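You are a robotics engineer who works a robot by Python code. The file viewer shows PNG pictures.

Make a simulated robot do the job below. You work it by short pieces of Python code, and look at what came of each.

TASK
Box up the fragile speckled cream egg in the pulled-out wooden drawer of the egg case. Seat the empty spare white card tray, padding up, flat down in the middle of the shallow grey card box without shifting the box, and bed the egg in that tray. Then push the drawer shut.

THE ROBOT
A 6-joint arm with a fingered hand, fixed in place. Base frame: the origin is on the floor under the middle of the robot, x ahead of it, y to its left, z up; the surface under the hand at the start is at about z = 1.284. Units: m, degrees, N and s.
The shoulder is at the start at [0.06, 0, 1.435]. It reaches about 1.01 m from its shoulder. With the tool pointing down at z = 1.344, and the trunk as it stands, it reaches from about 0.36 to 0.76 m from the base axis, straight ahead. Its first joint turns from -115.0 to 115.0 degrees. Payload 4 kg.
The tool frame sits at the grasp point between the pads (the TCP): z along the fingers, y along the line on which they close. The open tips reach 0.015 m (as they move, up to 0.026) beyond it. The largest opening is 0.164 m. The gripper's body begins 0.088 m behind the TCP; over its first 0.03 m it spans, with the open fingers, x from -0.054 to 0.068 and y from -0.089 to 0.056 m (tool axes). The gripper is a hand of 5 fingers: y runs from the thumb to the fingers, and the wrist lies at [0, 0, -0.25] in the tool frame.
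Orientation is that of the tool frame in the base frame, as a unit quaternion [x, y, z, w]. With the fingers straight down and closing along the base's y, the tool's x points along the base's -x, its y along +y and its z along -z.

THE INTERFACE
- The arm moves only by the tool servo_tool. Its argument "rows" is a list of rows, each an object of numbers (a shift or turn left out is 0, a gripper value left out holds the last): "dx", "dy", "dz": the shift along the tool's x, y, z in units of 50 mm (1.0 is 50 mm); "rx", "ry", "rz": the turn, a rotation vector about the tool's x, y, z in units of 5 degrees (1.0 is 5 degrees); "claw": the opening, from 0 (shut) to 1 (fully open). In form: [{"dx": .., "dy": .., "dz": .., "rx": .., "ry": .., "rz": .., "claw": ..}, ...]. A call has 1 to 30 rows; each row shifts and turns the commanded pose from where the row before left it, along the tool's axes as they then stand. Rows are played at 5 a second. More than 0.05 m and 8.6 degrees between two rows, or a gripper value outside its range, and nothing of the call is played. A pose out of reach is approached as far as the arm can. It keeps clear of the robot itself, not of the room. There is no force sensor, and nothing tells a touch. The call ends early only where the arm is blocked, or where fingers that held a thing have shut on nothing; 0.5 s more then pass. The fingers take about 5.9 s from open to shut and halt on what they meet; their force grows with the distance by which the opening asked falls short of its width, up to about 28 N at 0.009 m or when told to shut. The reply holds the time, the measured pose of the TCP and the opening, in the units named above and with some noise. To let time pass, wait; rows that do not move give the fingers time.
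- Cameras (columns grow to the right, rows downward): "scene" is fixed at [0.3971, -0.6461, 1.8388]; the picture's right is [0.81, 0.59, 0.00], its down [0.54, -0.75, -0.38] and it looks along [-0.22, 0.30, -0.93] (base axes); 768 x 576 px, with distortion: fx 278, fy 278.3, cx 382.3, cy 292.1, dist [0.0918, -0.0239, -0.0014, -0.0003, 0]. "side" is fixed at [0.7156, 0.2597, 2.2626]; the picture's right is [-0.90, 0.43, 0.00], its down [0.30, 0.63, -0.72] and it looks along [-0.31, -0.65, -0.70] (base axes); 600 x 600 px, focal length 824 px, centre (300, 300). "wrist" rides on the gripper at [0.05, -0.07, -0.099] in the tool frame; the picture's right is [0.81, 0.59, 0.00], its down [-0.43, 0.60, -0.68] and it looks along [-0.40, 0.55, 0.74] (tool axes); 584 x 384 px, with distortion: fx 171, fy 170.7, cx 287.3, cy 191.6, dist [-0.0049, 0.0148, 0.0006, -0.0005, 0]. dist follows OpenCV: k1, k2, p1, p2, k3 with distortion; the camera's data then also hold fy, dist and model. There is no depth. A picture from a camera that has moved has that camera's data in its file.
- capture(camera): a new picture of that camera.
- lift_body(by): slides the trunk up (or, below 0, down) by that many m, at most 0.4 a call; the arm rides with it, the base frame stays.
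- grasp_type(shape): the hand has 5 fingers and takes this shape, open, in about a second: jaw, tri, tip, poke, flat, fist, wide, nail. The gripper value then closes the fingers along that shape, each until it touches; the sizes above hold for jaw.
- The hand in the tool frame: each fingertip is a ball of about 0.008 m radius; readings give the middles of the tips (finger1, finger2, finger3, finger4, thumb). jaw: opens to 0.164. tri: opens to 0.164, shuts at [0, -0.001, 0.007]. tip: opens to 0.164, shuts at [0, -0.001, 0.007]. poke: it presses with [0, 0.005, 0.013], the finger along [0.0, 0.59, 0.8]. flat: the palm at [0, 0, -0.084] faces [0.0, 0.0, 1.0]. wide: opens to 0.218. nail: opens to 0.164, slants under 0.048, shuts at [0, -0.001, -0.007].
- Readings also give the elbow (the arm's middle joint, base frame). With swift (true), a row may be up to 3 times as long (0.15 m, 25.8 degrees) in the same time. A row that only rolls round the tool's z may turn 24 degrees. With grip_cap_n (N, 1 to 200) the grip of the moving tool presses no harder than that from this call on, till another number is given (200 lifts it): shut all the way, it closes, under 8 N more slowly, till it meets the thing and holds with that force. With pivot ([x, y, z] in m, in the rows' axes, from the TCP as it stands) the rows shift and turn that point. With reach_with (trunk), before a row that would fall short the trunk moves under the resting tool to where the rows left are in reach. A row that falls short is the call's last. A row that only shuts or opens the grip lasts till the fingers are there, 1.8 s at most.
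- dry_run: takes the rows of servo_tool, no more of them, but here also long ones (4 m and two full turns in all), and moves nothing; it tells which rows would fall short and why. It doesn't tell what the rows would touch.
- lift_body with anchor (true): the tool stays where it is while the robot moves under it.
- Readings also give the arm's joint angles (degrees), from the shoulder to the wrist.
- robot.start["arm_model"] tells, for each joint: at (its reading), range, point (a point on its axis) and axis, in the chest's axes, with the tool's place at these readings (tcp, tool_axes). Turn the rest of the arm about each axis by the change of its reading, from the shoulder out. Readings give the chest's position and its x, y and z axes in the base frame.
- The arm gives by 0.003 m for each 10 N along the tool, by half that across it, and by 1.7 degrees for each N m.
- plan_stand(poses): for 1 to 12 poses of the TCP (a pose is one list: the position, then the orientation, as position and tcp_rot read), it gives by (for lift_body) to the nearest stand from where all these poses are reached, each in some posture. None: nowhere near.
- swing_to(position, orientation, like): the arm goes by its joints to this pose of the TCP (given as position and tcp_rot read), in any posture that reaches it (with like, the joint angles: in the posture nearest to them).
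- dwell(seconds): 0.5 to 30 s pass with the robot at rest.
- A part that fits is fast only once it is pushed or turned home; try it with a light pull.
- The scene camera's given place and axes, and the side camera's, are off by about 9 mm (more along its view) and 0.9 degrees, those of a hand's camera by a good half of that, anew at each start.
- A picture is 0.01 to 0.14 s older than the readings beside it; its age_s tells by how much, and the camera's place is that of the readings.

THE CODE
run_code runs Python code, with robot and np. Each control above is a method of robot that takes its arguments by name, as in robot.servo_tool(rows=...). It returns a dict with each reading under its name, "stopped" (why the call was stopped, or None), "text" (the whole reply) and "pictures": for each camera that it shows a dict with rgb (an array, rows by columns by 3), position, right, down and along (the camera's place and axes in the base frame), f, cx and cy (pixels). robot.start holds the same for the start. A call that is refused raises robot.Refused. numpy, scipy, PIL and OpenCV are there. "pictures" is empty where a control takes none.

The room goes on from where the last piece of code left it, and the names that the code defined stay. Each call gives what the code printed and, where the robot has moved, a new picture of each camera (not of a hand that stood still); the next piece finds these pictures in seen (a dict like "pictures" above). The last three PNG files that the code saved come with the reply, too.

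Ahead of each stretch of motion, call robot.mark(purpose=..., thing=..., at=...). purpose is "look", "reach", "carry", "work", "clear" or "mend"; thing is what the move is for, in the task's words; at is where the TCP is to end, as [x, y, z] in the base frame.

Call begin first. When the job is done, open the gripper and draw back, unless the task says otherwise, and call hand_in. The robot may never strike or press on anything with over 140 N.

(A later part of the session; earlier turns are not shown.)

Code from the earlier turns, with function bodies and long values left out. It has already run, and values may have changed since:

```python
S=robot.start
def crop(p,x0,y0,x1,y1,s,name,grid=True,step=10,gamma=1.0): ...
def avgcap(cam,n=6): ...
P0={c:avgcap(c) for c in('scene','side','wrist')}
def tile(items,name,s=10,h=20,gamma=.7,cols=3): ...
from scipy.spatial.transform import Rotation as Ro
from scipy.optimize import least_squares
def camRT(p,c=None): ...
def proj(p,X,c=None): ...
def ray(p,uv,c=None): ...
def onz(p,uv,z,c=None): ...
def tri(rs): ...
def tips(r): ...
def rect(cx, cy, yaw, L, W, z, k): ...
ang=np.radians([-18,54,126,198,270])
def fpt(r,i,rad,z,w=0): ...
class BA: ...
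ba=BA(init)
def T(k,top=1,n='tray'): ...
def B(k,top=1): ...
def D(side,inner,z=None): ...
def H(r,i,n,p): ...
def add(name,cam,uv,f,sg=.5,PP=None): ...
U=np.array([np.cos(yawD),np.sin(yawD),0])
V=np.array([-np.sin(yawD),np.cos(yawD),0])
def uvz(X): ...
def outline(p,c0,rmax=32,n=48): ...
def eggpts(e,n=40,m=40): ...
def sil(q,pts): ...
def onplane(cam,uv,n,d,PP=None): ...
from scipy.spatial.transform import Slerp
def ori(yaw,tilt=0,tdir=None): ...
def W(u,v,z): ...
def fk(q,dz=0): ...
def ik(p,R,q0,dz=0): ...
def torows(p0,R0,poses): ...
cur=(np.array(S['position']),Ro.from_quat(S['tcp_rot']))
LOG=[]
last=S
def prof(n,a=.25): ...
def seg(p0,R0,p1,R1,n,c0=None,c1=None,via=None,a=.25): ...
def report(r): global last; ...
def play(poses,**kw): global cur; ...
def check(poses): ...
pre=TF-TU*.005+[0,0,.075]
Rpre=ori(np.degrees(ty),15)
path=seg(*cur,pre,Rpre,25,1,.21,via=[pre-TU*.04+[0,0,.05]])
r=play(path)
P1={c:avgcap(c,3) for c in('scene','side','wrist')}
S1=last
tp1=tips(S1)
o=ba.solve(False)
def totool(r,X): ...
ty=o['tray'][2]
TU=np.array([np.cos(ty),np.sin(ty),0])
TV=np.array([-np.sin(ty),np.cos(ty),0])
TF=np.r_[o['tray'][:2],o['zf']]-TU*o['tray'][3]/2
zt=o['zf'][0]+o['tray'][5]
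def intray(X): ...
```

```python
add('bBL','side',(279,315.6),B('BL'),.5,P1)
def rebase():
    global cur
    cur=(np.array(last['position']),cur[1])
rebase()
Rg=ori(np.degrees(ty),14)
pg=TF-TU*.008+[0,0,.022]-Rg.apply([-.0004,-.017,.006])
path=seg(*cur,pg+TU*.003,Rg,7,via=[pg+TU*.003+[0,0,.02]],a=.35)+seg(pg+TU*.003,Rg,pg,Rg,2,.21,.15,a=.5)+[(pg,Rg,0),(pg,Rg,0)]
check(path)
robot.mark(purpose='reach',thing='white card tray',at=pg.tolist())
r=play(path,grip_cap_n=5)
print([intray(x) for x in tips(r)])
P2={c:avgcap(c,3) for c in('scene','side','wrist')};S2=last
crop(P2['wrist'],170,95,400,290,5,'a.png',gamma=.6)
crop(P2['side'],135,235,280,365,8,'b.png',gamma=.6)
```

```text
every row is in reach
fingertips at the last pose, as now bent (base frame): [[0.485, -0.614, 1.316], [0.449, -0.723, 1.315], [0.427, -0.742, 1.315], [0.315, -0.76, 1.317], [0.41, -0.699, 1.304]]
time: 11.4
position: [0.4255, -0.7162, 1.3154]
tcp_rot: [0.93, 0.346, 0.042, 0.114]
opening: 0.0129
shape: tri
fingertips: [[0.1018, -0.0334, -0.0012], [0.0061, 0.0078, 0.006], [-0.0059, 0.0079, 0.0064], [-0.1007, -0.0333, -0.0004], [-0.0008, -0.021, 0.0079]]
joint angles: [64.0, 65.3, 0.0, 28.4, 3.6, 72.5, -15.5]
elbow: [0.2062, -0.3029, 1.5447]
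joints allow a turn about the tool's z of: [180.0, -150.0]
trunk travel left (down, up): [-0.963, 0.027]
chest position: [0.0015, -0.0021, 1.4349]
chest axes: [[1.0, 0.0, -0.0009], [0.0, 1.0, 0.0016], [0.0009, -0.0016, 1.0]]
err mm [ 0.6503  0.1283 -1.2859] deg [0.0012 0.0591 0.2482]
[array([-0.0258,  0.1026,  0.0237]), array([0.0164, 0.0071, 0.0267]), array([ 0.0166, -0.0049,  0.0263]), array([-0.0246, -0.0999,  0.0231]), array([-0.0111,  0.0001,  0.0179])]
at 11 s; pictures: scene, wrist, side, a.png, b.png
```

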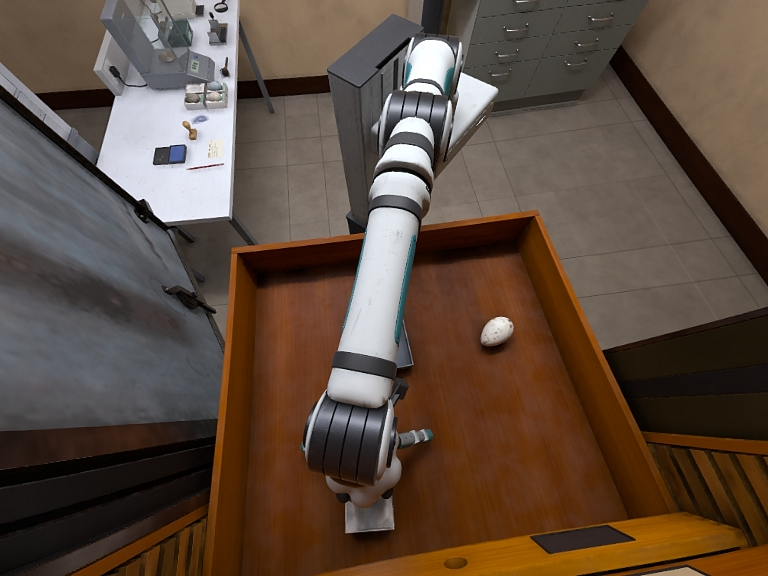

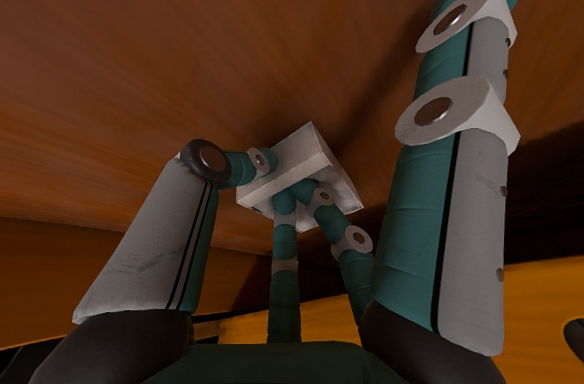

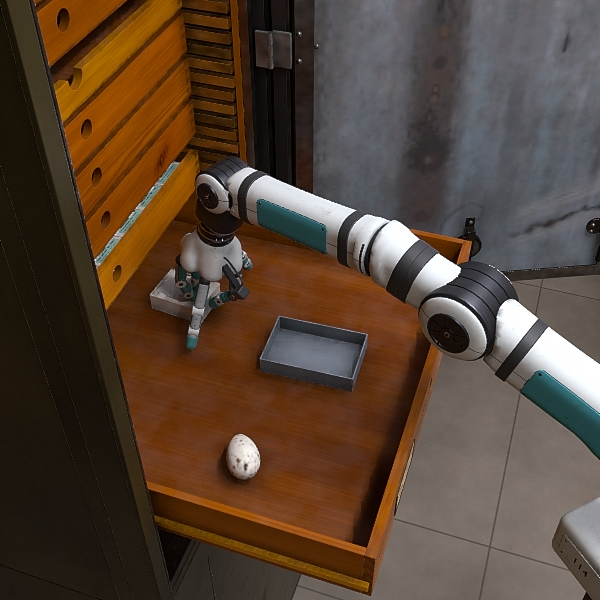

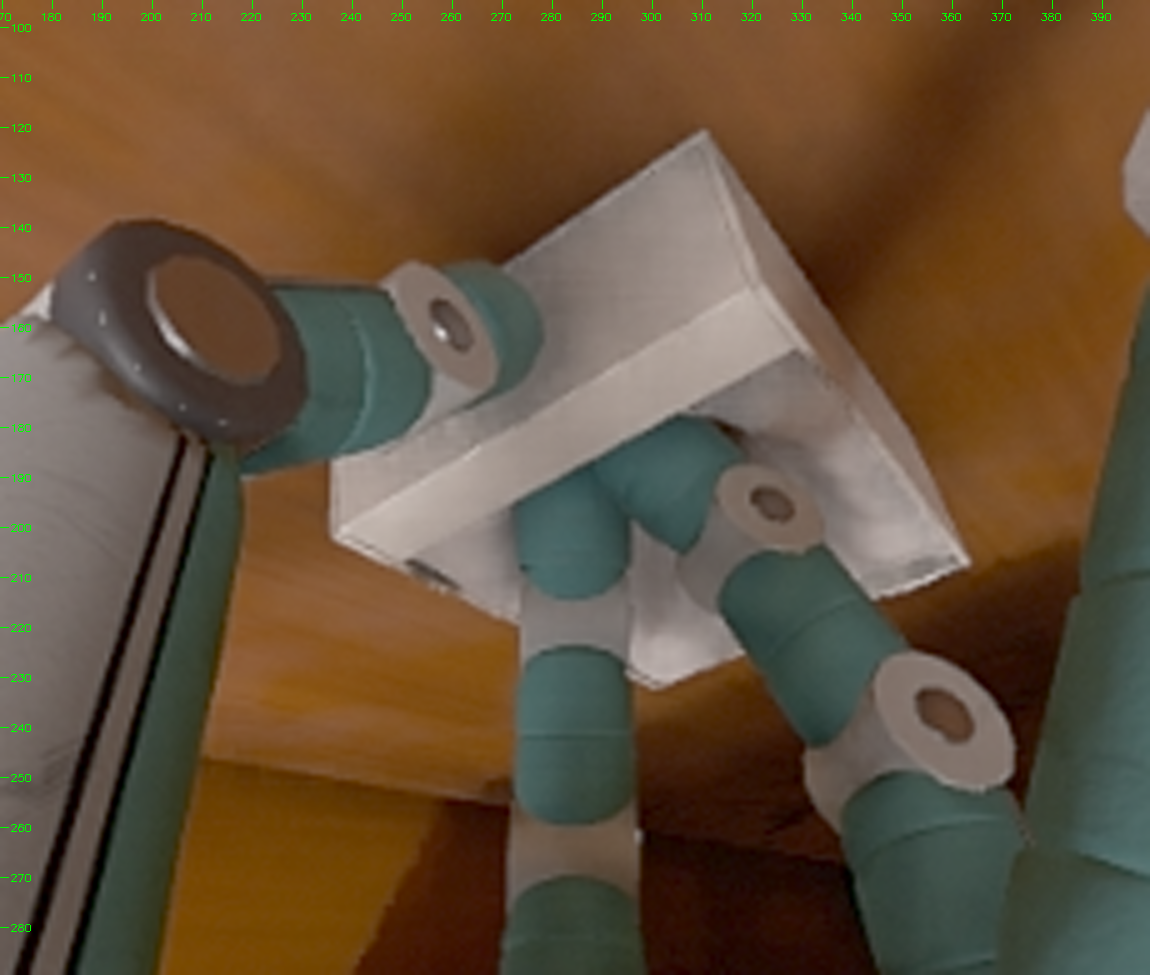

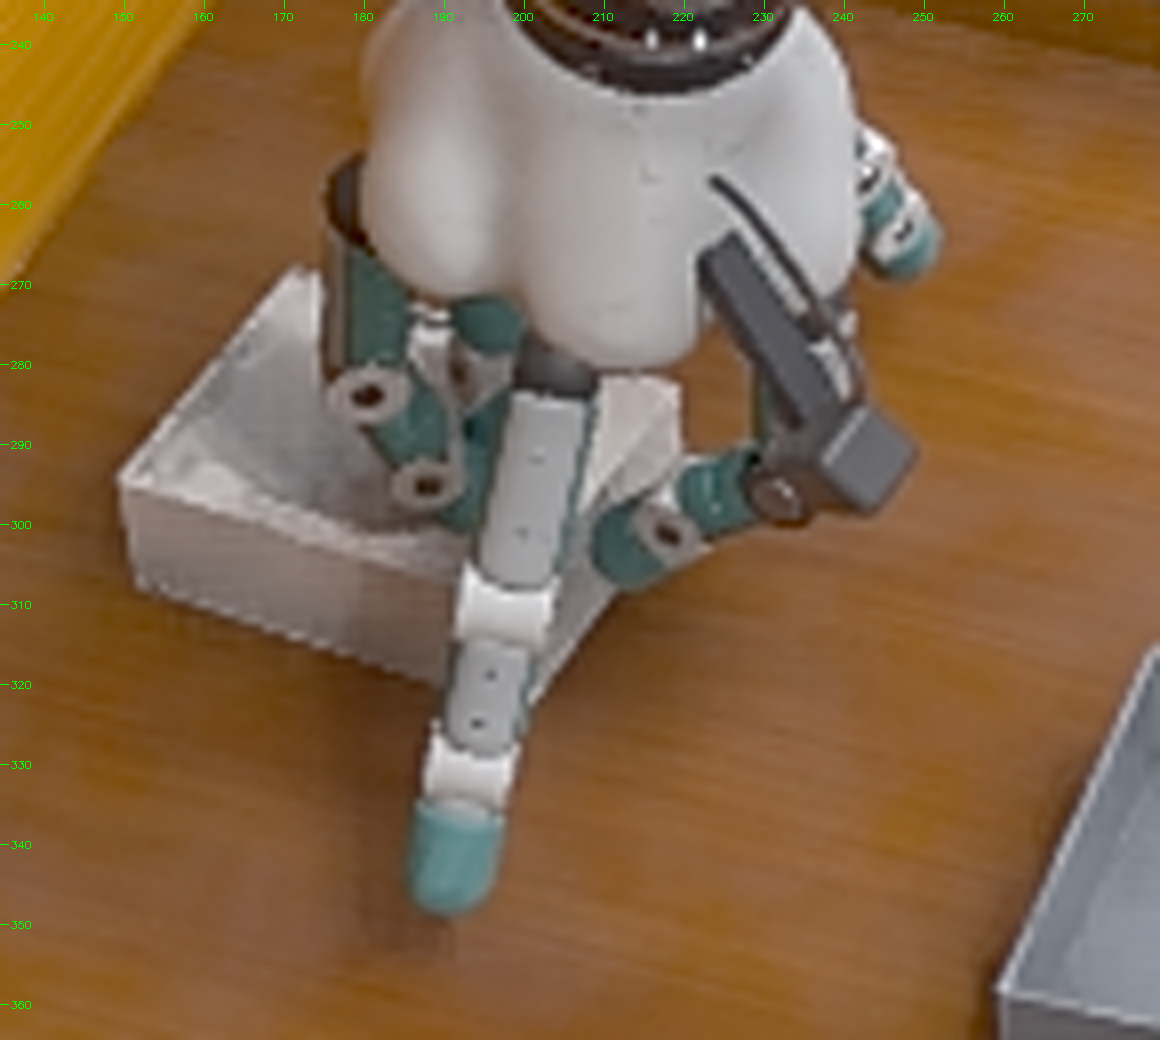

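```python
TL,TW,TH=o['tray'][3:6]
def tcorner(k,top): return np.array([TL/2*(1 if k[0]=='B' else -1),TW/2*(1 if k[1]=='R' else -1),TH*top])
def fittray(obs,x0):
    def f(x): return np.concatenate([proj(PP[c],x[:3]+Ro.from_euler('ZYX',x[3:]).apply(tcorner(k,t)),o[c])-uv for PP,c,k,t,uv in obs])
    R=least_squares(f,x0,x_scale=[.01]*3+[.1]*3);print('tray',R.x[:3],np.degrees(R.x[3:]),'res',R.fun.round(1));return R.x
t2=fittray([(P2,'wrist','FR',0,(310.5,120.3)),(P2,'wrist','FR',1,(320.8,151)),(P2,'wrist','BR',1,(363.8,207.3)),(P2,'wrist','BL',1,(301,232.7)),(P2,'wrist','FL',1,(236,202.2))],np.r_[o['tray'][:2],1.285,ty,0,0])
print(proj(P2['side'],[t2[:3]+Ro.from_euler('ZYX',t2[3:]).apply(tcorner(k,1)) for k in('BR','BL','FL')],o['side']))
p1=cur[0]-U*.045+V*.008+[0,0,.014]
path=seg(*cur,p1,Rg,6,via=[cur[0]-U*.012+[0,0,.007]],a=.4)
robot.mark(purpose='carry',thing='white card tray',at=p1.tolist())
r=play(path)
P3={c:avgcap(c,3) for c in('scene','side','wrist')};S3=last
crop(P3['wrist'],170,95,400,290,5,'a.png',gamma=.6)
crop(P3['side'],155,235,300,365,8,'b.png',gamma=.6)
```

```text
tray [ 0.4485 -0.7434  1.2833] [-49.5121  -0.4341   0.1738] res [-0.7  0.3  0.5 -0.   0.2  0.1  0.1 -0.2 -0.2 -0.3]
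[[148.4335 294.8977]
 [170.2361 268.4616]
 [218.5267 283.2739]]
time: 13.1
position: [0.3978, -0.6782, 1.3298]
tcp_rot: [0.931, 0.346, 0.041, 0.112]
opening: 0.0128
shape: tri
fingertips: [[0.0949, -0.0308, 0.0023], [0.0061, 0.0078, 0.006], [-0.0066, 0.0076, 0.0073], [-0.0935, -0.0298, 0.0028], [-0.0008, -0.021, 0.0079]]
joint angles: [64.6, 50.1, 0.0, 53.5, 3.9, 63.1, -16.8]
elbow: [0.186, -0.2669, 1.6306]
joints allow a turn about the tool's z of: [190.0, -150.0]
trunk travel left (down, up): [-0.963, 0.027]
chest position: [0.0014, -0.002, 1.4349]
chest axes: [[1.0, 0.0, -0.0009], [0.0, 1.0, 0.0016], [0.0009, -0.0016, 1.0]]
err mm [-0.9356  0.6176 -0.8859] deg [0.1882 0.2493 0.2052]
at 13 s; pictures: scene, wrist, side, a.png, b.png
```

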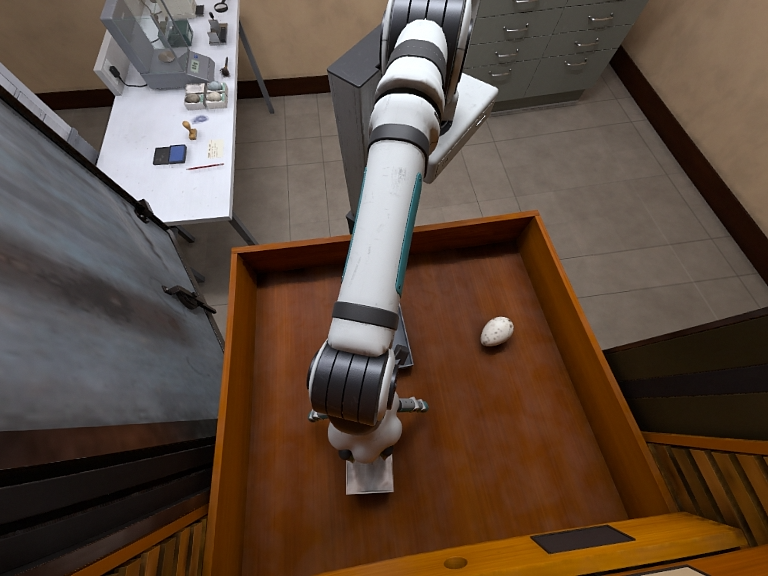

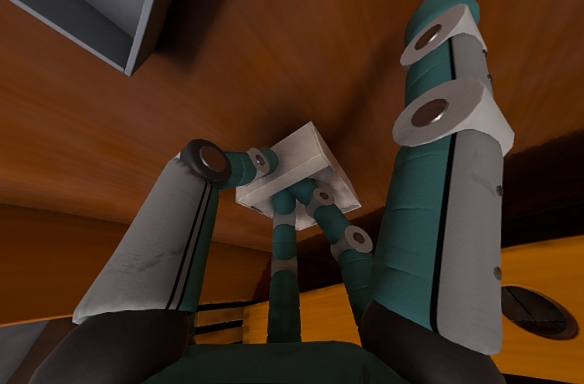

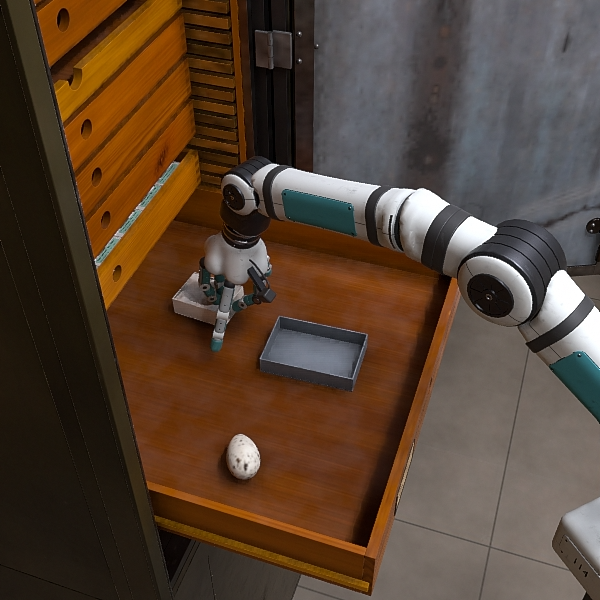

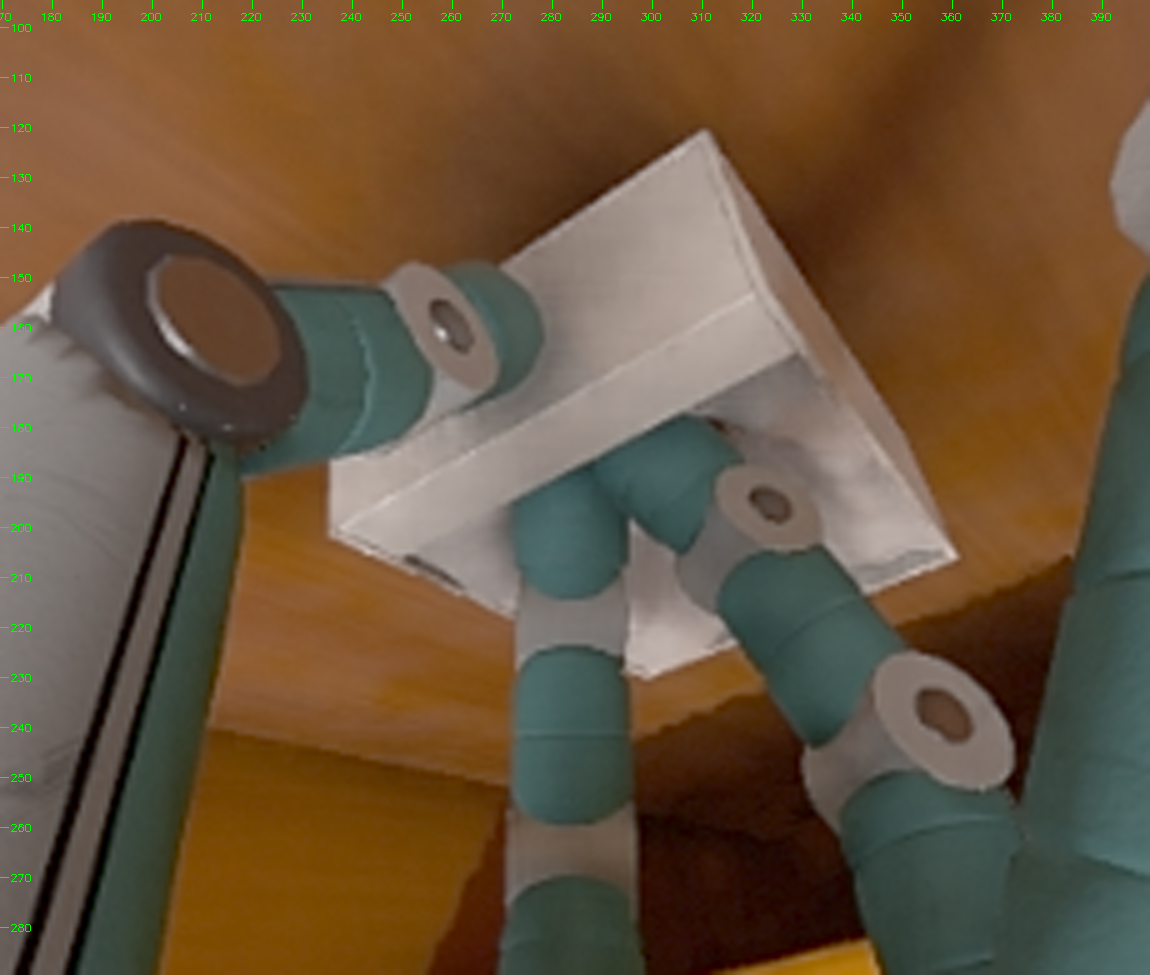

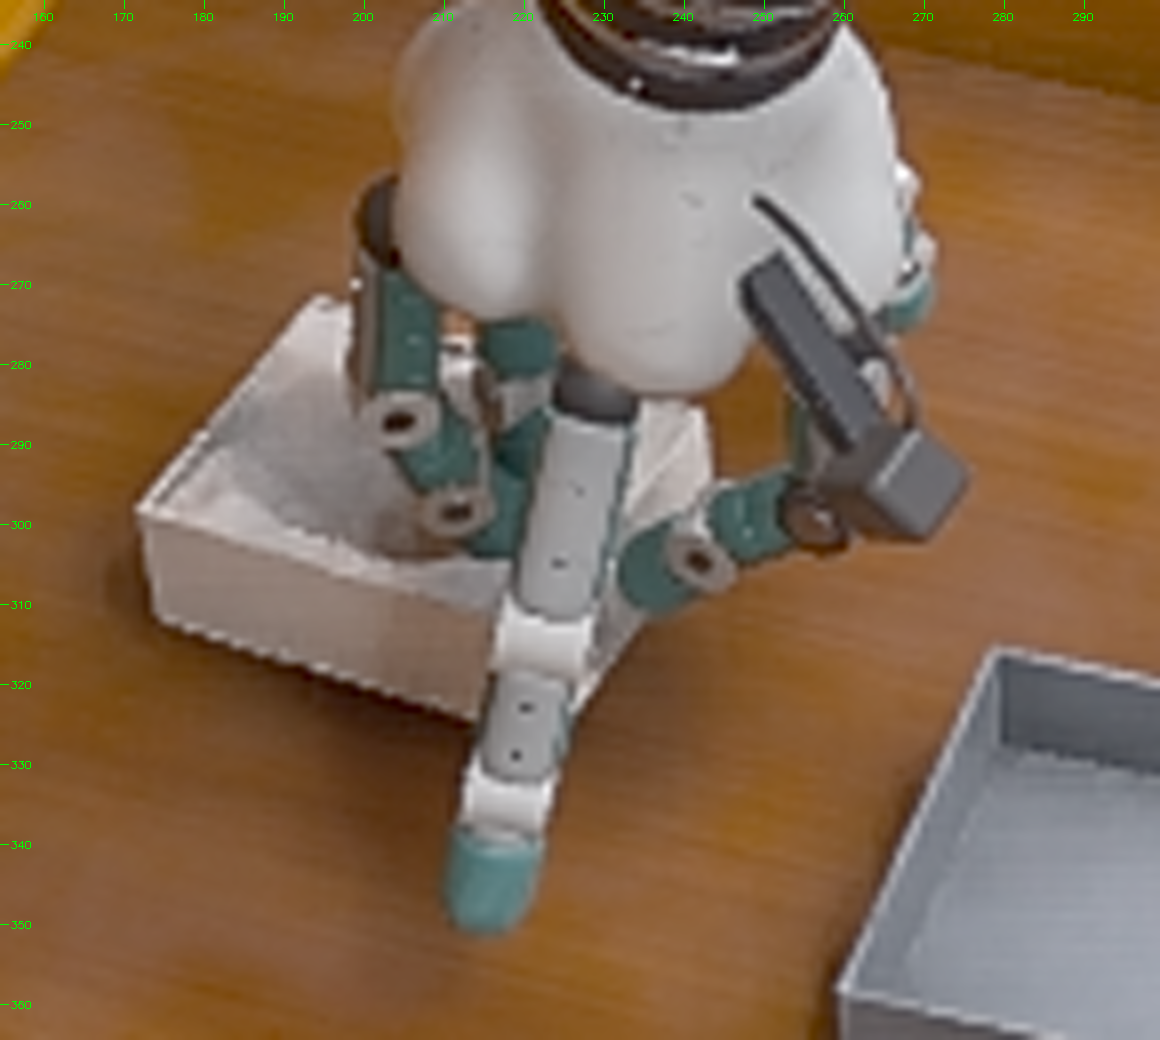

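```python
t3=fittray([(P3,'wrist','FR',0,(310.7,120.3)),(P3,'wrist','FR',1,(321.3,152)),(P3,'wrist','BR',1,(361.4,205.7)),(P3,'wrist','BL',1,(299,230.7)),(P3,'wrist','FL',1,(235.6,201.8)),
 (P3,'side','BR',1,(171.5,298.2)),(P3,'side','BL',1,(193.7,271)),(P3,'side','BR',0,(174,311.8)),(P3,'side','FL',1,(242.3,285.3))],t2)
def pose(r): return np.array(r['position']),Ro.from_quat(r['tcp_rot'])
def inhand(t,r):
    p,R=pose(r);return R.inv().apply(t[:3]-p),R.inv()*Ro.from_euler('ZYX',t[3:])
hp,hR=inhand(t3,S3)
by=o['box'][2];BU=np.array([np.cos(by),np.sin(by),0]);BV=np.array([-np.sin(by),np.cos(by),0]);BC=np.r_[o['box'][:2],o['zf']]
def inbox(X): X=np.asarray(X);return np.array([(X-BC)@BU,(X-BC)@BV,X[...,2]-BC[2]]).T
def handfor(c,yaw,pitch=0):
    R=Ro.from_euler('ZYX',[yaw,np.radians(pitch),0])*hR.inv();return c-R.apply(hp),R
p1,R1=handfor(BC+BU*.012+[0,0,.042],by,0)
print(p1,R1.apply([0,0,1]),np.degrees(np.arccos(-R1.apply([0,0,1])[2])))
path=seg(*cur,p1,R1,13,via=[cur[0]-U*.03+[0,0,.05],p1+BU*.05+[0,0,.015]],a=.3)
for p,R,_ in path:
    cs=np.array([p+R.apply(hp+hR.apply(tcorner(k,0))) for k in('FL','FR','BR','BL')]);b=inbox(cs);print(b[:,0].min().round(3),b[:,2].min().round(3))
check(path)
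```

```text
tray [ 0.4197 -0.7045  1.2972] [-50.6461   1.8101   0.2647] res [-0.9  0.1  0.7 -0.1 -0.   0.4 -0.1 -0.1 -0.7 -0.  -0.5 -0.1 -0.6  0.4 -0.4  0.1 -0.2  0.3]
[ 0.2923 -0.5134  1.3583] [ 0.1974 -0.1802 -0.9636] 15.502320733860858
0.148 0.014
0.144 0.02
0.135 0.029
0.119 0.038
0.099 0.046
0.076 0.05
0.052 0.052
0.028 0.052
0.005 0.05
-0.014 0.047
-0.027 0.044
-0.033 0.043
-0.035 0.042
every row is in reach
fingertips at the last pose, as now bent (base frame): [[0.333, -0.422, 1.346], [0.304, -0.515, 1.353], [0.295, -0.525, 1.353], [0.21, -0.565, 1.348], [0.279, -0.501, 1.345]]
at 13 s; pictures: scene, wrist, side
```

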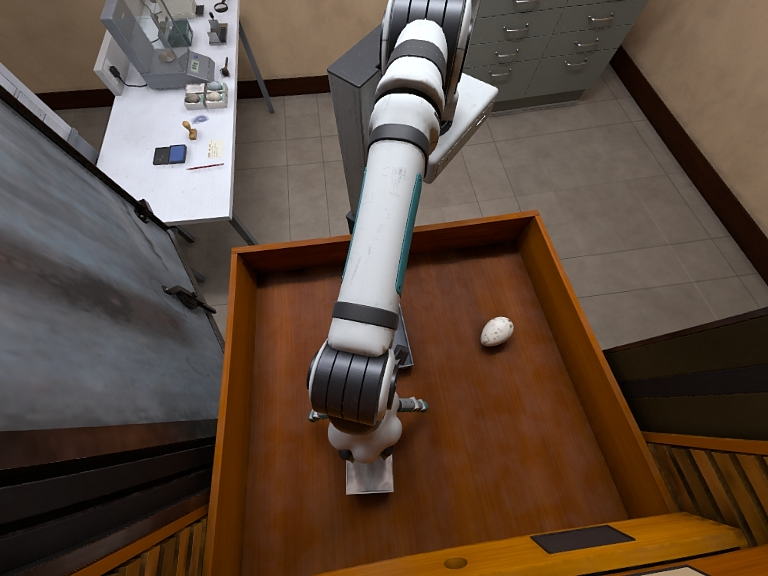

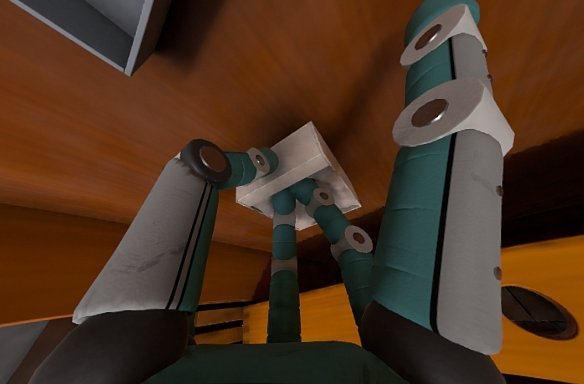

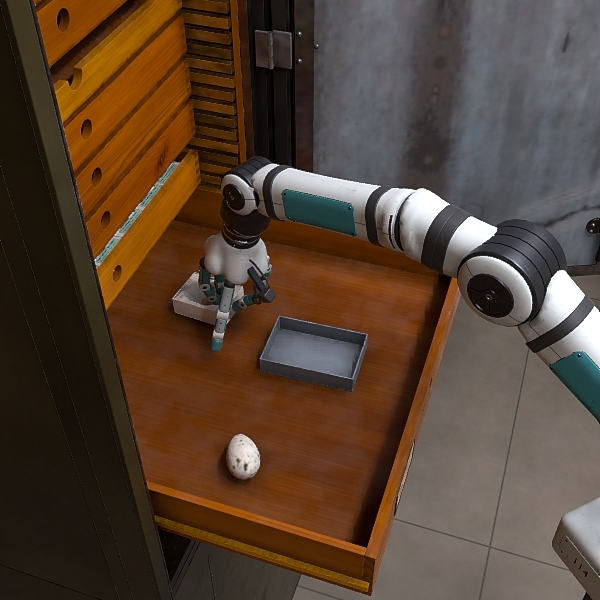

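```python
p1,R1=handfor(BC+BU*.012+[0,0,.043],by,1.3)
path=seg(*cur,p1,R1,13,via=[cur[0]-U*.03+[0,0,.05],p1+BU*.05+[0,0,.015]],a=.3)
robot.mark(purpose='carry',thing='white card tray',at=p1.tolist())
r=play(path)
P4={c:avgcap(c,3) for c in('scene','side','wrist')};S4=last
crop(P4['wrist'],150,20,420,260,4,'a.png',gamma=.6)
crop(P4['side'],245,275,395,405,8,'b.png',gamma=.6)
crop(P4['wrist'],170,95,400,290,5,'c.png',gamma=.6)
for k in('FL','FR','BR','BL'):print(k,proj(P4['wrist'],B(k)(o),o['wrist']))
print(inbox(tips(r)))
```

```text
time: 16.6
position: [0.2919, -0.5131, 1.3582]
tcp_rot: [0.904, 0.409, 0.047, 0.113]
opening: 0.0128
shape: tri
fingertips: [[0.0949, -0.0308, 0.0023], [0.0061, 0.0078, 0.006], [-0.0066, 0.0076, 0.0073], [-0.0935, -0.0298, 0.0028], [-0.0008, -0.021, 0.0079]]
joint angles: [68.3, 16.1, 0.0, 103.0, 8.0, 48.4, -31.8]
elbow: [0.1105, -0.1238, 1.7627]
joints allow a turn about the tool's z of: [200.0, -140.0]
trunk travel left (down, up): [-0.963, 0.027]
chest position: [0.0017, -0.0022, 1.4332]
chest axes: [[1.0, 0.0, -0.0003], [0.0, 1.0, 0.0008], [0.0003, -0.0008, 1.0]]
err mm [-0.9457  0.7413 -1.8423] deg [ 0.03    0.1616 -0.3242]
FL [187.5845 141.1632]
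FR [295.6321  40.4537]
BR [364.267  176.2062]
BL [293.8131 208.752 ]
[[-0.0548  0.0941  0.063 ]
 [-0.0148  0.006   0.0695]
 [-0.0144 -0.0067  0.0683]
 [-0.0501 -0.0943  0.0642]
 [-0.0421 -0.0014  0.0607]]
at 17 s; pictures: scene, wrist, side, a.png, b.png, c.png
```

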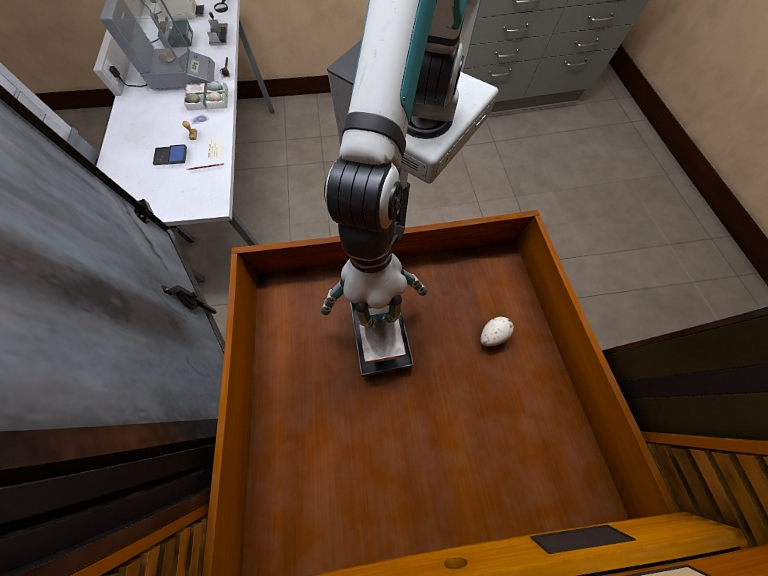

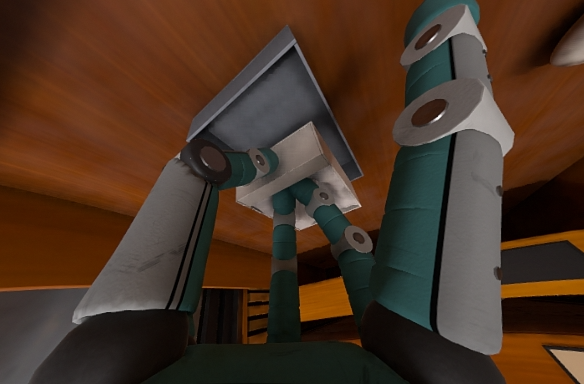

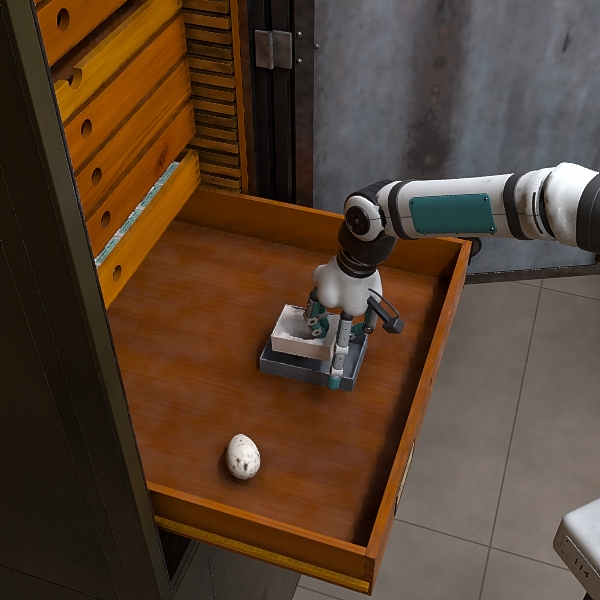

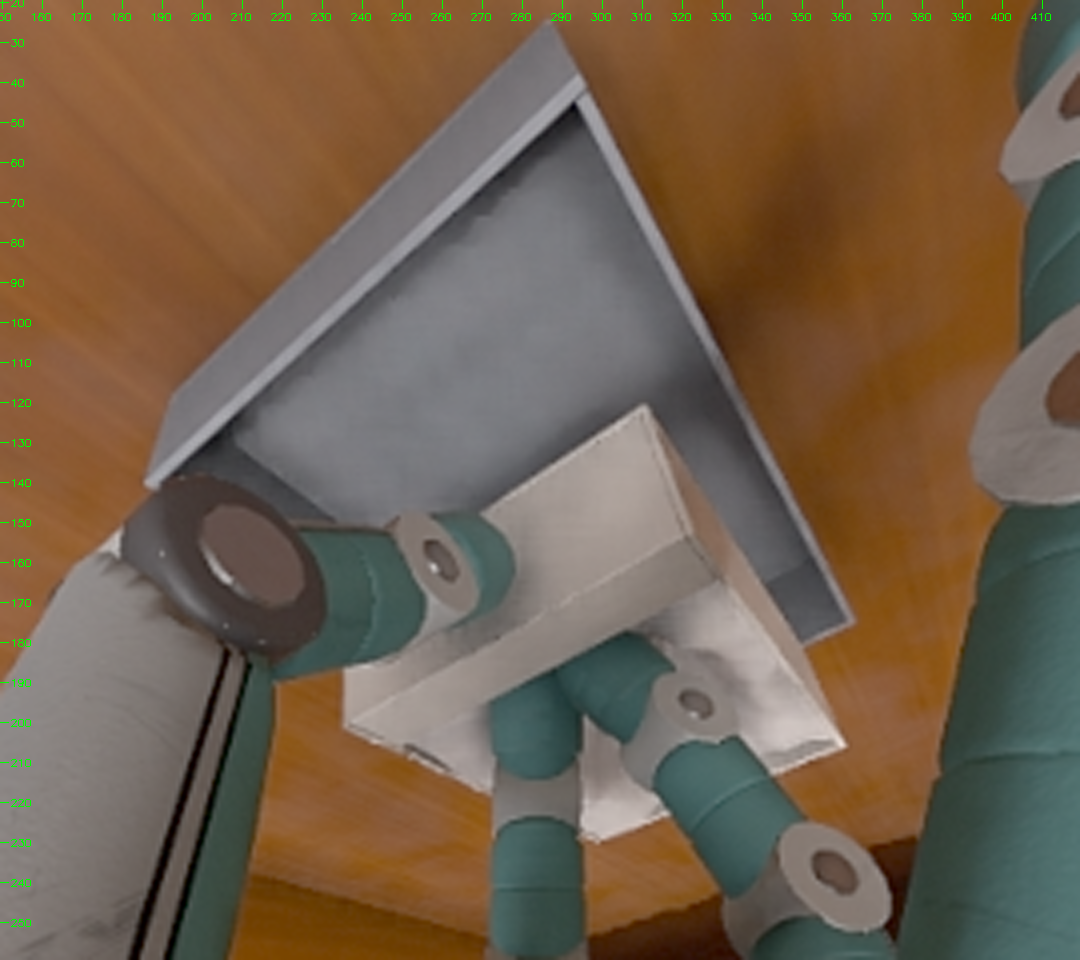

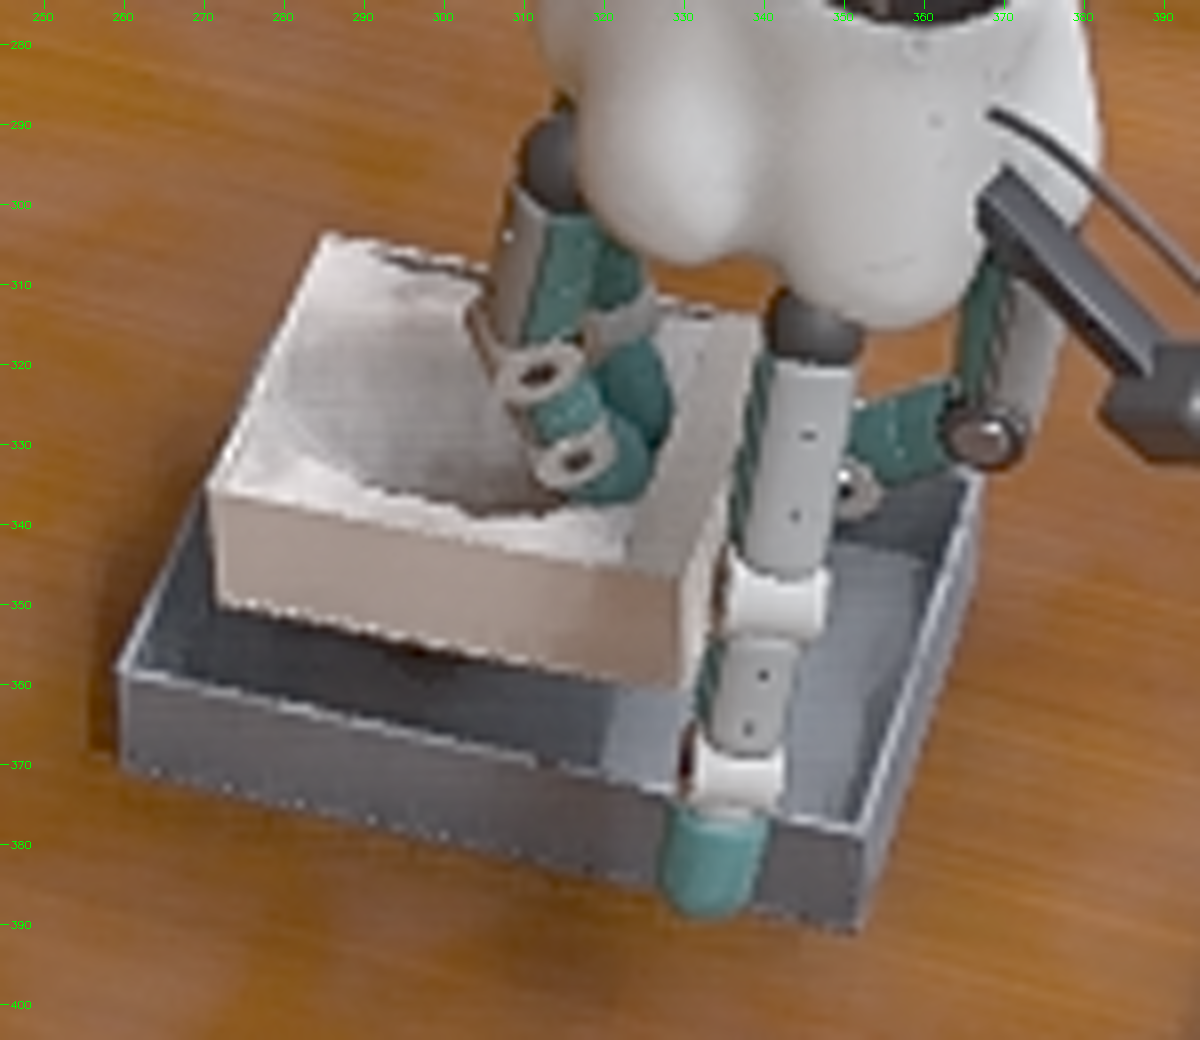

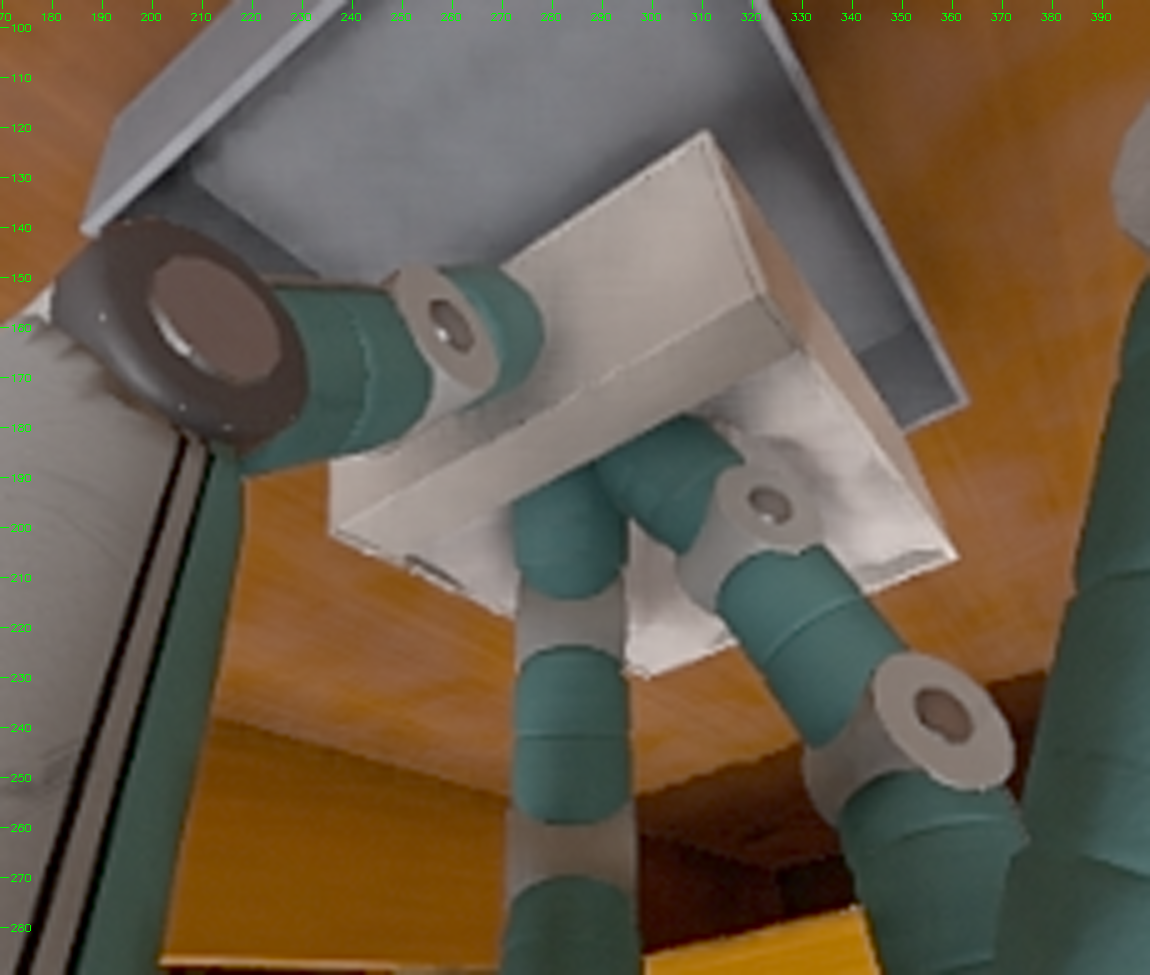

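```python
for n,uv,f in[('bFR',(294.3,41.2),B('FR')),('bFL',(187.7,140),B('FL')),('bBR',(362.9,175),B('BR'))]: add(n,'wrist',uv,f,1,P4)
def Bout(k): return lambda o:rect(*o['box'][:3],o['box'][3]+.0016,o['box'][4]+.0016,o['zf'][0],k)
add('bFR0','wrist',(287,23),Bout('FR'),1,P4);add('bFL0','wrist',(192.3,118.7),Bout('FL'),1,P4)
o=ba.solve(False)
by=o['box'][2];BU=np.array([np.cos(by),np.sin(by),0]);BV=np.array([-np.sin(by),np.cos(by),0]);BC=np.r_[o['box'][:2],o['zf']]
t4=fittray([(P4,'wrist','FR',0,(310.7,120.3)),(P4,'wrist','FR',1,(321.5,152.5)),(P4,'wrist','BR',1,(361.4,205.7)),(P4,'wrist','BL',1,(299,230.7)),(P4,'wrist','FL',1,(235.6,201.8)),
 (P4,'side','BR',1,(270.4,335.8)),(P4,'side','BL',1,(285,303.4)),(P4,'side','BR',0,(271.8,349.7)),(P4,'side','FL',1,(339.8,314)),(P4,'side','FR',1,(329.5,346.5)),(P4,'side','FR',0,(329.5,360.7))],np.r_[BC+[0,0,.04],by,0,0])
print('tray in box',inbox(t4[:3]),np.degrees(t4[3]-by))
for n,a,b in[('th d',(259.8,159.5),(350,335.5)),('th m',(212.5,158.5),(368,329))]:
    X,e=tri([ray(P4['wrist'],a,o['wrist']),ray(P4['side'],b,o['side'])]);print(n,totool(S4,X),inbox(X),e[0])
print(inbox(tips(S4)))
# inner floor of the box
for z in(0,.002,.004):print(z,proj(P4['wrist'],rect(*o['box'][:3],o['box'][3]-.0016,o['box'][4]-.0016,o['zf'][0]+z,'FL'),o['wrist']))
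```

```text
scene [ 0.0061 -0.0098 -0.0096  0.0092 -0.0077 -0.0092] +- [0.0014 0.0019 0.0013 0.0037 0.0028 0.0018]
side [ 0.0005 -0.0039 -0.0061  0.005   0.0058  0.011 ] +- [0.002  0.0026 0.0032 0.002  0.0017 0.002 ]
wrist [ 0.003  -0.0017  0.0093 -0.0038 -0.0111  0.0099] +- [0.0005 0.0007 0.0007 0.0027 0.0029 0.0023]
zf [1.2841] +- [0.0011]
tray [ 0.451  -0.7475 -0.8626  0.0946  0.0731  0.0318] +- [0.0005 0.0009 0.0042 0.0006 0.0006 0.0006]
box [ 0.3091 -0.5291 -0.742   0.1485  0.0974  0.0295] +- [0.0003 0.0005 0.0031 0.0006 0.0007 0.0007]
dr [ 0.2049 -0.3609 -0.7873  0.6192  1.3723  0.0136  0.011 ] +- [0.0008 0.0007 0.002  0.002  0.0012 0.0006 0.0006]
hub1 [ 0.0863 -0.0162  0.0085] +- [0.0005 0.0015 0.0009]
hub2 [ 0.0744 -0.0481  0.0094] +- [0.0004 0.0014 0.001 ]
tip [0.0903 0.0069] +- [0.0006 0.0008]
tray [ 0.3167 -0.5392  1.3231] [-42.485    1.3715   0.1558] res [-0.8  1.1  0.5  0.2 -0.1  0.3  0.4 -0.3  0.3  0.1  0.  -0.1 -0.5  0.6 -0.4  0.1  2.1  0.7  0.4  0.8  0.4  0.8]
tray in box [ 0.0124 -0.0023  0.039 ] 0.02747231214808607
th d [ 0.0073 -0.0328 -0.0115] [-0.0583  0.0069  0.0773] 5.023197341413773e-05
th m [ 0.0095 -0.0536 -0.0405] [-0.0856  0.0086  0.1003] 0.0006159048002832587
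[[-0.0547  0.0944  0.0637]
 [-0.0146  0.0064  0.0702]
 [-0.0143 -0.0063  0.0689]
 [-0.0499 -0.0939  0.0649]
 [-0.042  -0.0011  0.0614]]
0 [195.5108 118.9353]
0.002 [195.1119 120.2528]
0.004 [194.7065 121.5912]
at 17 s; pictures: none, as the robot has not moved
```

```python
p1=cur[0]-BU*.009+BV*.0018+[0,0,-.038];R1=Ro.from_rotvec(BV*np.radians(.6))*cur[1]
path=seg(*cur,p1,R1,9,via=[cur[0]-BU*.006+BV*.0018+[0,0,-.016]],a=.45)
robot.mark(purpose='carry',thing='white card tray',at=p1.tolist())
r=play(path)
P5={c:avgcap(c,3) for c in('scene','side','wrist')};S5=last
crop(P5['wrist'],170,60,400,255,5,'a.png',gamma=.6)
crop(P5['side'],245,285,395,415,8,'b.png',gamma=.6)
crop(P5['scene'],335,280,430,390,9,'c.png')
for k in('FL','FR','BR','BL'):print(k,proj(P5['wrist'],B(k)(o),o['wrist']))
print(inbox(tips(r)))
```

```text
time: 18.6
position: [0.2873, -0.5066, 1.3213]
tcp_rot: [0.903, 0.413, 0.047, 0.108]
opening: 0.0129
shape: tri
fingertips: [[0.0949, -0.0308, 0.0023], [0.0061, 0.0078, 0.006], [-0.0066, 0.0076, 0.0073], [-0.0935, -0.0298, 0.0028], [-0.0008, -0.021, 0.0079]]
joint angles: [68.6, 17.7, 0.0, 106.6, 8.7, 43.9, -33.5]
elbow: [0.1153, -0.1328, 1.7611]
joints allow a turn about the tool's z of: [200.0, -140.0]
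trunk travel left (down, up): [-0.963, 0.027]
chest position: [0.0016, -0.0021, 1.4332]
chest axes: [[1.0, 0.0, -0.0003], [0.0, 1.0, 0.0008], [0.0003, -0.0008, 1.0]]
err mm [-0.1279 -0.1673 -0.7423] deg [0.1074 0.0011 0.1644]
FL [188.5032 184.1384]
FR [314.2087  91.3098]
BR [375.5547 207.1021]
BL [299.267  236.0208]
[[-0.0634  0.0958  0.0274]
 [-0.0225  0.0082  0.0332]
 [-0.022  -0.0045  0.0319]
 [-0.057  -0.0924  0.0279]
 [-0.0499  0.0005  0.0246]]
at 19 s; pictures: scene, wrist, side, a.png, b.png, c.png
```

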